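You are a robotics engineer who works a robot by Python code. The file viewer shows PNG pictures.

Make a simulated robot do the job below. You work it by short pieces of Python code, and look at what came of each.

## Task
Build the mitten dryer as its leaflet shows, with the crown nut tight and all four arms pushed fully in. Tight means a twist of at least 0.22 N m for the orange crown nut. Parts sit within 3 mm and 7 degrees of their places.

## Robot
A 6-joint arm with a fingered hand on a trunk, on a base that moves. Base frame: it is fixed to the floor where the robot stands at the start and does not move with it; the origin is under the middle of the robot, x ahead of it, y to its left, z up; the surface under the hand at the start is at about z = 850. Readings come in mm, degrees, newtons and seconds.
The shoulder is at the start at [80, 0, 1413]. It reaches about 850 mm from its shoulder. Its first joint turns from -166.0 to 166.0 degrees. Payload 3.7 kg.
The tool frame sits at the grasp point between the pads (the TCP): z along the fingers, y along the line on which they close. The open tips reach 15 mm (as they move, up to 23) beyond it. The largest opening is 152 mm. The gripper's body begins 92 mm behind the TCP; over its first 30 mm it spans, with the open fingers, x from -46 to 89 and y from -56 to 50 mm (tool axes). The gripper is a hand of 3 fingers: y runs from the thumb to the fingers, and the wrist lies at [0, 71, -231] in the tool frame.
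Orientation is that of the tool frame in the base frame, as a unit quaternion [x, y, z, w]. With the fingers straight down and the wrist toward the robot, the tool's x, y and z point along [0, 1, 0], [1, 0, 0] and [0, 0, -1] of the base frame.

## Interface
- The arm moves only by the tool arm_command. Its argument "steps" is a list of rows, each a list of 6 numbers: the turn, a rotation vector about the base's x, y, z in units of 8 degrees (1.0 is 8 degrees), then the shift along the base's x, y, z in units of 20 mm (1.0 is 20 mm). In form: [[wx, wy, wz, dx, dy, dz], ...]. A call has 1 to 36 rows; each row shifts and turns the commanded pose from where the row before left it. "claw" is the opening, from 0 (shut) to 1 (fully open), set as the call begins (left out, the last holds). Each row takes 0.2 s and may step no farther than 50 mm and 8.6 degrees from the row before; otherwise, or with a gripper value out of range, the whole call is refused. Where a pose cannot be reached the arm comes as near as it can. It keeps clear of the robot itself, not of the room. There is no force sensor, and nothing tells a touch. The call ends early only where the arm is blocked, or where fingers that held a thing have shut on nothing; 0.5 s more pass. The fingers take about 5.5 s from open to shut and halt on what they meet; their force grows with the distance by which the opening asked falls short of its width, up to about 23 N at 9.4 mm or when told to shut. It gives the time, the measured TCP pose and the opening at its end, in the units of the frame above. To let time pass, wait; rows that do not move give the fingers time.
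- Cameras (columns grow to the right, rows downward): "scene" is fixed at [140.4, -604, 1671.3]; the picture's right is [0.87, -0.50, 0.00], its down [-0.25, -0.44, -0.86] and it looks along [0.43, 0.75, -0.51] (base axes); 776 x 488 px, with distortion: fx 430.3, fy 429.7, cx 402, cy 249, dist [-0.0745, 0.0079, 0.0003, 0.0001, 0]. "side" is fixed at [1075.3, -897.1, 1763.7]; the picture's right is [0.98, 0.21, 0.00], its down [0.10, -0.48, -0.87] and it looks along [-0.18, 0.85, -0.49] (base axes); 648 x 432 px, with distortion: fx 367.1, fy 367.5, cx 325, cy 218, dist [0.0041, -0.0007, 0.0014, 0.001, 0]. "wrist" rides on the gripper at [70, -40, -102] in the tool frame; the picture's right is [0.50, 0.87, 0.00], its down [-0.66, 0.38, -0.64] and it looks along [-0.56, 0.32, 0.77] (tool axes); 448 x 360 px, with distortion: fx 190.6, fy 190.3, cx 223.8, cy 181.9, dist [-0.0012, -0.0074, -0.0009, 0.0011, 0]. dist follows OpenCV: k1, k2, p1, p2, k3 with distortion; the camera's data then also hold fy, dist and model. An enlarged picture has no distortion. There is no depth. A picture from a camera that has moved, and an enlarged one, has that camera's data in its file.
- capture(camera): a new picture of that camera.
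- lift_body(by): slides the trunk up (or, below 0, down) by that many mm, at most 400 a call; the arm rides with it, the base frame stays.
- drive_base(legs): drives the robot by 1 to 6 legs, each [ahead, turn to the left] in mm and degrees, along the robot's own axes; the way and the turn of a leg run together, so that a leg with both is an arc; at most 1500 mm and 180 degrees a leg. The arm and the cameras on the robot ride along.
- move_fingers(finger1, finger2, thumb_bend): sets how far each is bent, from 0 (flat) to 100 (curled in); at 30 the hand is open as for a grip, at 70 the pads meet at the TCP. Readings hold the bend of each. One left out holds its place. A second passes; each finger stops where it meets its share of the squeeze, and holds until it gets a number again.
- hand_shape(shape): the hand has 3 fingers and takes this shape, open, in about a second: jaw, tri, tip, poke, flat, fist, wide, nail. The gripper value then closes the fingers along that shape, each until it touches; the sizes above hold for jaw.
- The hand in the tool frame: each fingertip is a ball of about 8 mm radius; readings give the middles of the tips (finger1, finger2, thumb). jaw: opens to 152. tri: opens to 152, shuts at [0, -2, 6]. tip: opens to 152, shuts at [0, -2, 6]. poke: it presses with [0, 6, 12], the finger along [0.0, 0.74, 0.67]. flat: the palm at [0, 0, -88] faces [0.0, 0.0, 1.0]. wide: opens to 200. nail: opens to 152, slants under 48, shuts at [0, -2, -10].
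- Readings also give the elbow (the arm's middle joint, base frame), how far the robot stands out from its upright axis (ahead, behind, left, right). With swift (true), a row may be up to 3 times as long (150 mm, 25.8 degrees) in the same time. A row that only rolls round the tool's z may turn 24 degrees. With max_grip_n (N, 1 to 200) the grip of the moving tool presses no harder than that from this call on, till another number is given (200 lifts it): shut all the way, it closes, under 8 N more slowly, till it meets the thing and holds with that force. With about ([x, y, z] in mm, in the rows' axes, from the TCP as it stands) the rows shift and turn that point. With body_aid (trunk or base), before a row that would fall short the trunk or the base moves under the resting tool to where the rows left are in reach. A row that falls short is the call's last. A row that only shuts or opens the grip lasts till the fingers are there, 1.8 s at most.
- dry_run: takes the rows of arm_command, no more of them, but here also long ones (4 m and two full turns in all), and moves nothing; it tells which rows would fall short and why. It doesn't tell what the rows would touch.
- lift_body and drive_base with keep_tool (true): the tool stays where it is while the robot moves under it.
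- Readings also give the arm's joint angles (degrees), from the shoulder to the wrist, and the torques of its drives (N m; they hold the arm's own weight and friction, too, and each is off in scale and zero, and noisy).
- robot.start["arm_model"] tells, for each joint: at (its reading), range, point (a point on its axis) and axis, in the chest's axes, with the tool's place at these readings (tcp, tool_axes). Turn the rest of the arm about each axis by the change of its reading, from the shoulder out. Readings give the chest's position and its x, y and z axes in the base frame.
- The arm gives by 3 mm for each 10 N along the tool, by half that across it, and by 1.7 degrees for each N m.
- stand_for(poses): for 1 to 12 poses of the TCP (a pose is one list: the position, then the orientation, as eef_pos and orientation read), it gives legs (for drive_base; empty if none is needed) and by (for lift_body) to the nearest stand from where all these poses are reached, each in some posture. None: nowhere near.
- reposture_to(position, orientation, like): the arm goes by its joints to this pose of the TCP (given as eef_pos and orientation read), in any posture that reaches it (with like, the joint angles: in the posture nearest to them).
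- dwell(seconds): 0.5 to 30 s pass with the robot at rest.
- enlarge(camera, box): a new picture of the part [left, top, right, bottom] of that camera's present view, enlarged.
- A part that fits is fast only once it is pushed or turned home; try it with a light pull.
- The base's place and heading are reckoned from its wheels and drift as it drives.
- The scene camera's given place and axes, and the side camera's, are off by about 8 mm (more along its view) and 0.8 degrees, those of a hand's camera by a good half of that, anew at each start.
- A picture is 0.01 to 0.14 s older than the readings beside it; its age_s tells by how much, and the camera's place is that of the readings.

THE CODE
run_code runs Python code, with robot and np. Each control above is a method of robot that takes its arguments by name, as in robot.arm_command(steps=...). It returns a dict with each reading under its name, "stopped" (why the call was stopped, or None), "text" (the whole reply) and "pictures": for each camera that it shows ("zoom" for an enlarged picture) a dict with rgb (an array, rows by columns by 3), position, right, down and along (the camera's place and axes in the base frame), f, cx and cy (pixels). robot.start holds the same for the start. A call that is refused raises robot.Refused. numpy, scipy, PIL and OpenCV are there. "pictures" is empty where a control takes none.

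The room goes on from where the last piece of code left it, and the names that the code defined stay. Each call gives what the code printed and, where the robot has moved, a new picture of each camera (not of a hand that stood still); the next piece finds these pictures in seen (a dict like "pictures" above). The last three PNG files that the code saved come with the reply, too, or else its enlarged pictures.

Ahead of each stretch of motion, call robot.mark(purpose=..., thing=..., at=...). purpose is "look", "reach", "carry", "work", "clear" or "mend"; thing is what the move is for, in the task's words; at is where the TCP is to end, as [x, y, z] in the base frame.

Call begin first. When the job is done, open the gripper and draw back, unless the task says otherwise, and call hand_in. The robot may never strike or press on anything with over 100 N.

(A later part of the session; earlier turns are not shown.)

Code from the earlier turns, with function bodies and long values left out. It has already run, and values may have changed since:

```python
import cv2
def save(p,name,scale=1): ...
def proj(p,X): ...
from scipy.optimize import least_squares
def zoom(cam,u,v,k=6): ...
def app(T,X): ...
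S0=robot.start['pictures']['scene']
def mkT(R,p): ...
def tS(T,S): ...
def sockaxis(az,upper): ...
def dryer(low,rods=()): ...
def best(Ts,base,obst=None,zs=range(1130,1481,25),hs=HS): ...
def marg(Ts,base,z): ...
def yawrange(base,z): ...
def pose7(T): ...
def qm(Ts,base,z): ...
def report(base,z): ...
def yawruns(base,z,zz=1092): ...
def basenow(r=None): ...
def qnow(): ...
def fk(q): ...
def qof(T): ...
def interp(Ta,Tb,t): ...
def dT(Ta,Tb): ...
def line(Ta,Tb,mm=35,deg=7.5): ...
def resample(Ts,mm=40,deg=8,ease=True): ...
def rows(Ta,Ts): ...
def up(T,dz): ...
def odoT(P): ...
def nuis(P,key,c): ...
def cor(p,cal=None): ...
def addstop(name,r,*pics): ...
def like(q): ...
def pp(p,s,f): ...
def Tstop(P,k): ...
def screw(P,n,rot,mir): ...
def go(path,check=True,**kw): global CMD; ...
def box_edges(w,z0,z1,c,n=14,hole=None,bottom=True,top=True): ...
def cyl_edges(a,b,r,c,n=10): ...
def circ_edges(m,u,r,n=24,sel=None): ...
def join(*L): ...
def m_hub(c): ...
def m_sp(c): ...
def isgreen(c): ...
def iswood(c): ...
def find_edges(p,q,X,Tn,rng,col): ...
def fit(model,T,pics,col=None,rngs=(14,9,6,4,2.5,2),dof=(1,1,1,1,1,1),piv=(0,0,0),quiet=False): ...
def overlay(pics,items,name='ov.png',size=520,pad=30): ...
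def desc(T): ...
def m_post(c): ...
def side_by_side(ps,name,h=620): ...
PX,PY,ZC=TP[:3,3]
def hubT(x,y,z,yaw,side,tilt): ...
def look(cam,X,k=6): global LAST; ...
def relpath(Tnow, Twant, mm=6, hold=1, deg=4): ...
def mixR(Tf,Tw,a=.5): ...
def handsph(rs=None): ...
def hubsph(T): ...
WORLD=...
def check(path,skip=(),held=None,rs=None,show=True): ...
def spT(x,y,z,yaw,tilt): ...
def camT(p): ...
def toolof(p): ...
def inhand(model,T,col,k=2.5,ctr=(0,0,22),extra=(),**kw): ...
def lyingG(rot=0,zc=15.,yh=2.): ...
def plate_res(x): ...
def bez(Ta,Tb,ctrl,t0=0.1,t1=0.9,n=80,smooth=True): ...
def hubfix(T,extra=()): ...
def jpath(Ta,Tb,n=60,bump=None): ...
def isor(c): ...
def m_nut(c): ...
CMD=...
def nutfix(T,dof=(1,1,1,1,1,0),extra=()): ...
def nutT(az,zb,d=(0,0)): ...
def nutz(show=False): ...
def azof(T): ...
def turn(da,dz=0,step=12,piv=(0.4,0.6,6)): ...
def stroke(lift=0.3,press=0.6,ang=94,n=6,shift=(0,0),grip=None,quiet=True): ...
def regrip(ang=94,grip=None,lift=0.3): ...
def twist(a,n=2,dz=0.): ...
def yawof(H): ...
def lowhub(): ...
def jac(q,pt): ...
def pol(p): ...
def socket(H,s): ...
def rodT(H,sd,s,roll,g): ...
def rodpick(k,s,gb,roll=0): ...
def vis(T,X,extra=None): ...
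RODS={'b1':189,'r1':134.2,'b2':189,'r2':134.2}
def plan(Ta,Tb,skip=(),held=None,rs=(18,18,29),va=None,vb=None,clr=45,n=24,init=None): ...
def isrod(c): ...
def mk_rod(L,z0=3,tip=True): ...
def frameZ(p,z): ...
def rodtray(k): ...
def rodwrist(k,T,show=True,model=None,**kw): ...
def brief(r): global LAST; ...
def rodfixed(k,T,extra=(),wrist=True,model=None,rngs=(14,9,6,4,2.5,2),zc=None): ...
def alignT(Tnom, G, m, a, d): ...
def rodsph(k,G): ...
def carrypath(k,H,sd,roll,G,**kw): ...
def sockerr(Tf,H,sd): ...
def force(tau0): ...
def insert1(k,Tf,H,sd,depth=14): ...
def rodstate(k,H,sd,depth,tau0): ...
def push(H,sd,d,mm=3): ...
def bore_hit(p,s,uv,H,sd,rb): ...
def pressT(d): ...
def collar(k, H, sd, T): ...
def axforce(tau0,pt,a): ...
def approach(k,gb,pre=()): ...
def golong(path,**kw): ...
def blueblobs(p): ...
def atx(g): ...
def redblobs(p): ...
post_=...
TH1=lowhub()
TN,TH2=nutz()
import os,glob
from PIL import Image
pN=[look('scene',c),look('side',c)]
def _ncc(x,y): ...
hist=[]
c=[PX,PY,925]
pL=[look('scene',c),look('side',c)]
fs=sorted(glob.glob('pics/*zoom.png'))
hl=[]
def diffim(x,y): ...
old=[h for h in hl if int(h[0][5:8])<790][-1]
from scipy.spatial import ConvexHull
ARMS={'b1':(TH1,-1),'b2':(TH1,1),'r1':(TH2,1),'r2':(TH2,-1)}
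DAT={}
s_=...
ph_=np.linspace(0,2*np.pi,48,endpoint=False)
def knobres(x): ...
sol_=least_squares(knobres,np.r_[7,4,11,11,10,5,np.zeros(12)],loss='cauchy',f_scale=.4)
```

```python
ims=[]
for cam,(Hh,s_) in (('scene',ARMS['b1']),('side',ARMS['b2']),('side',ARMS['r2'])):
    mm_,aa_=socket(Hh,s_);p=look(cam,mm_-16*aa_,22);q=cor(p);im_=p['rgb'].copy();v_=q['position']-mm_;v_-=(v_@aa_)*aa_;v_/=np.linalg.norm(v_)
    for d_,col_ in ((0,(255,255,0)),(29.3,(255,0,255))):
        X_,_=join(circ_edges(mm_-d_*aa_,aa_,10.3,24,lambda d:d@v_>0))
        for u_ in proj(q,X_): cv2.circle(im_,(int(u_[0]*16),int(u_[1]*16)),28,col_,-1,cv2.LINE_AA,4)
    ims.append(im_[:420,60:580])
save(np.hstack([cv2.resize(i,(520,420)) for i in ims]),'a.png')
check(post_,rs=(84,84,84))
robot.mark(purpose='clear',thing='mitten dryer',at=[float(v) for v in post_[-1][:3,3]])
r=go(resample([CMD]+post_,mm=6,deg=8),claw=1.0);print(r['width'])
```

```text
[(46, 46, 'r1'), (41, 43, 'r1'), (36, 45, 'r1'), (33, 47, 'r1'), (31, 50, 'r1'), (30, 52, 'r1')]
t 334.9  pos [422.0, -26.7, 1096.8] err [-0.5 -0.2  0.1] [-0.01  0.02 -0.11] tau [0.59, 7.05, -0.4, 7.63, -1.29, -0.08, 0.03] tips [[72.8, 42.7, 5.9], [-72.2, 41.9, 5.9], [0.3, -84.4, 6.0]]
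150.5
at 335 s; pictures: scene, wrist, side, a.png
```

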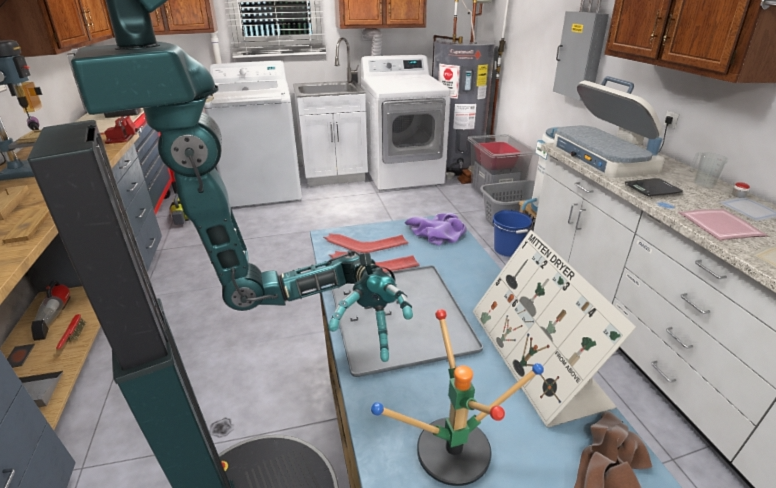

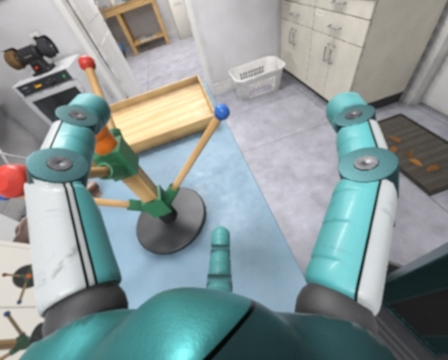

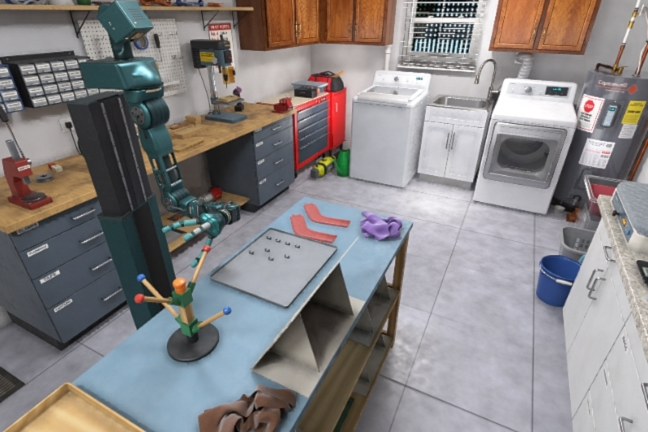

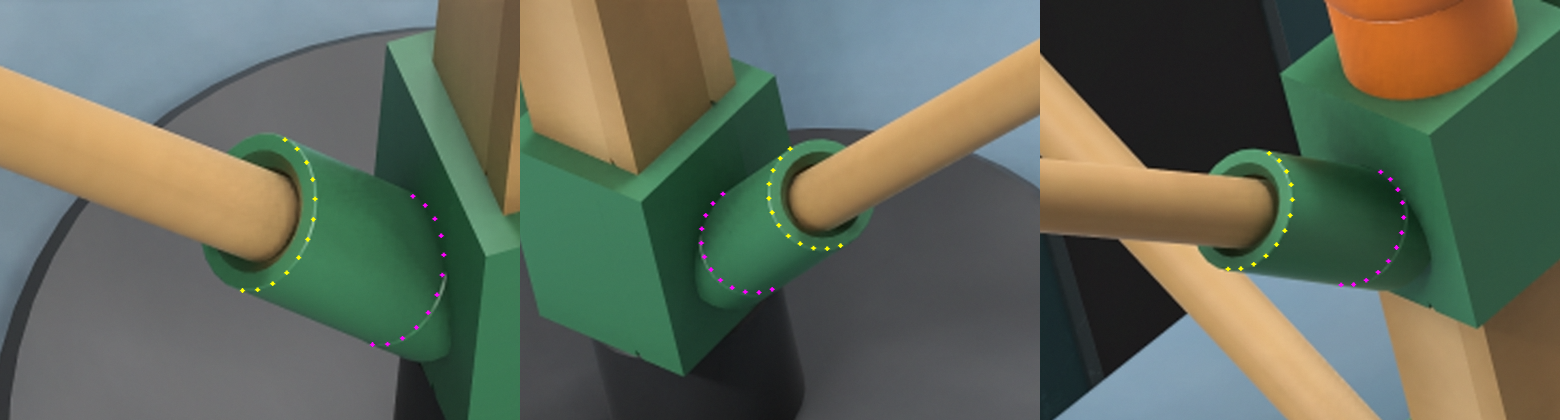

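```python
H1_=lowhub();TN,H2_=nutz()
for kk,(Hh,s_) in ARMS.items():
    bc_,ax_,_=DAT[kk];print(kk,end=' ')
    Tk=fit(mk_rod(RODS[kk],37,False),frameZ(bc_-RODS[kk]*ax_,ax_),[look(c_,bc_-55*ax_) for c_ in ('scene','side')],isrod,dof=(1,1,1,1,1,0),piv=(0,0,RODS[kk]/2),rngs=(6,4,2.5,2),quiet=True);sockerr(Tk,Hh,s_)
save(np.hstack([S0['rgb'],robot.capture(camera='scene')['pictures']['scene']['rgb']]),'a.png')
```

```text
low pos [ 510.79 -199.79  900.11] yaw -13.07 lean(x,y) [0.11 0.17]
nut [ 510.95 -200.01 1061.15] gap -0.08 | hub pos [ 510.82 -199.94 1015.7 ] yaw 75.49 lean(x,y) [0.19 0.19]
b1 tip out -29.3  side -0.47 up 1.21 | angle side 0.08 up -2.12
b2 tip out -29.3  side 0.58 up 0.64 | angle side -0.93 up -2.01
r1 tip out -29.2  side -0.22 up 0.68 | angle side 0.58 up -1.70
r2 tip out -28.4  side 0.06 up 0.82 | angle side -0.51 up -2.49
at 335 s; pictures: a.png
```

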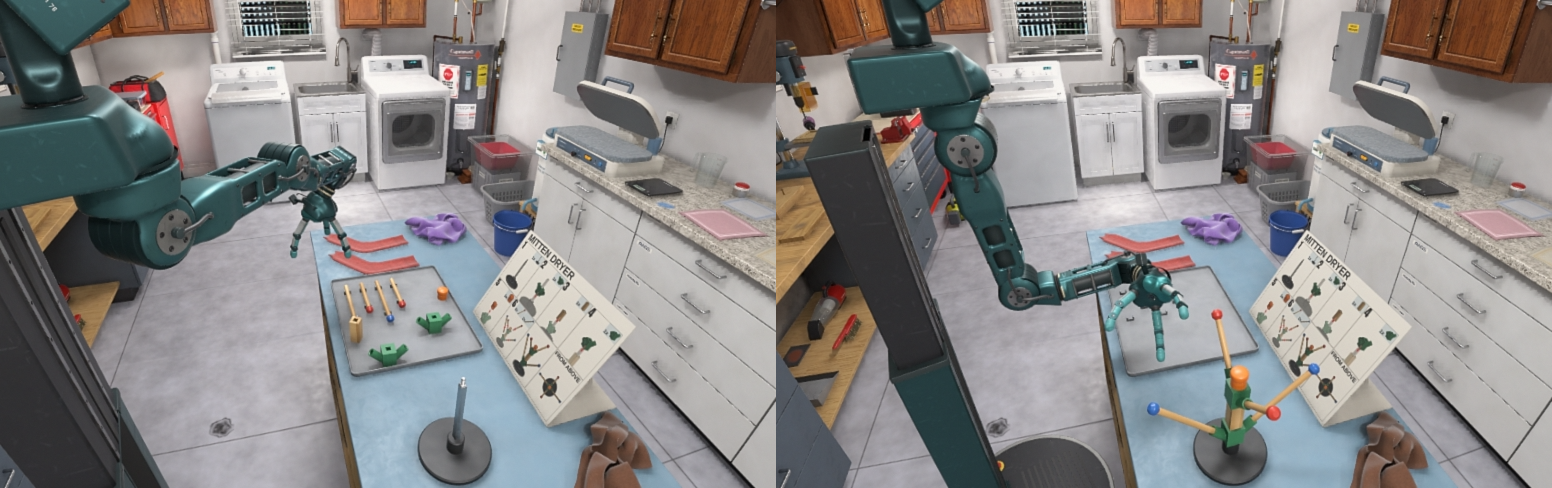

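Request:
hand_in()

```text
Handed in.
```

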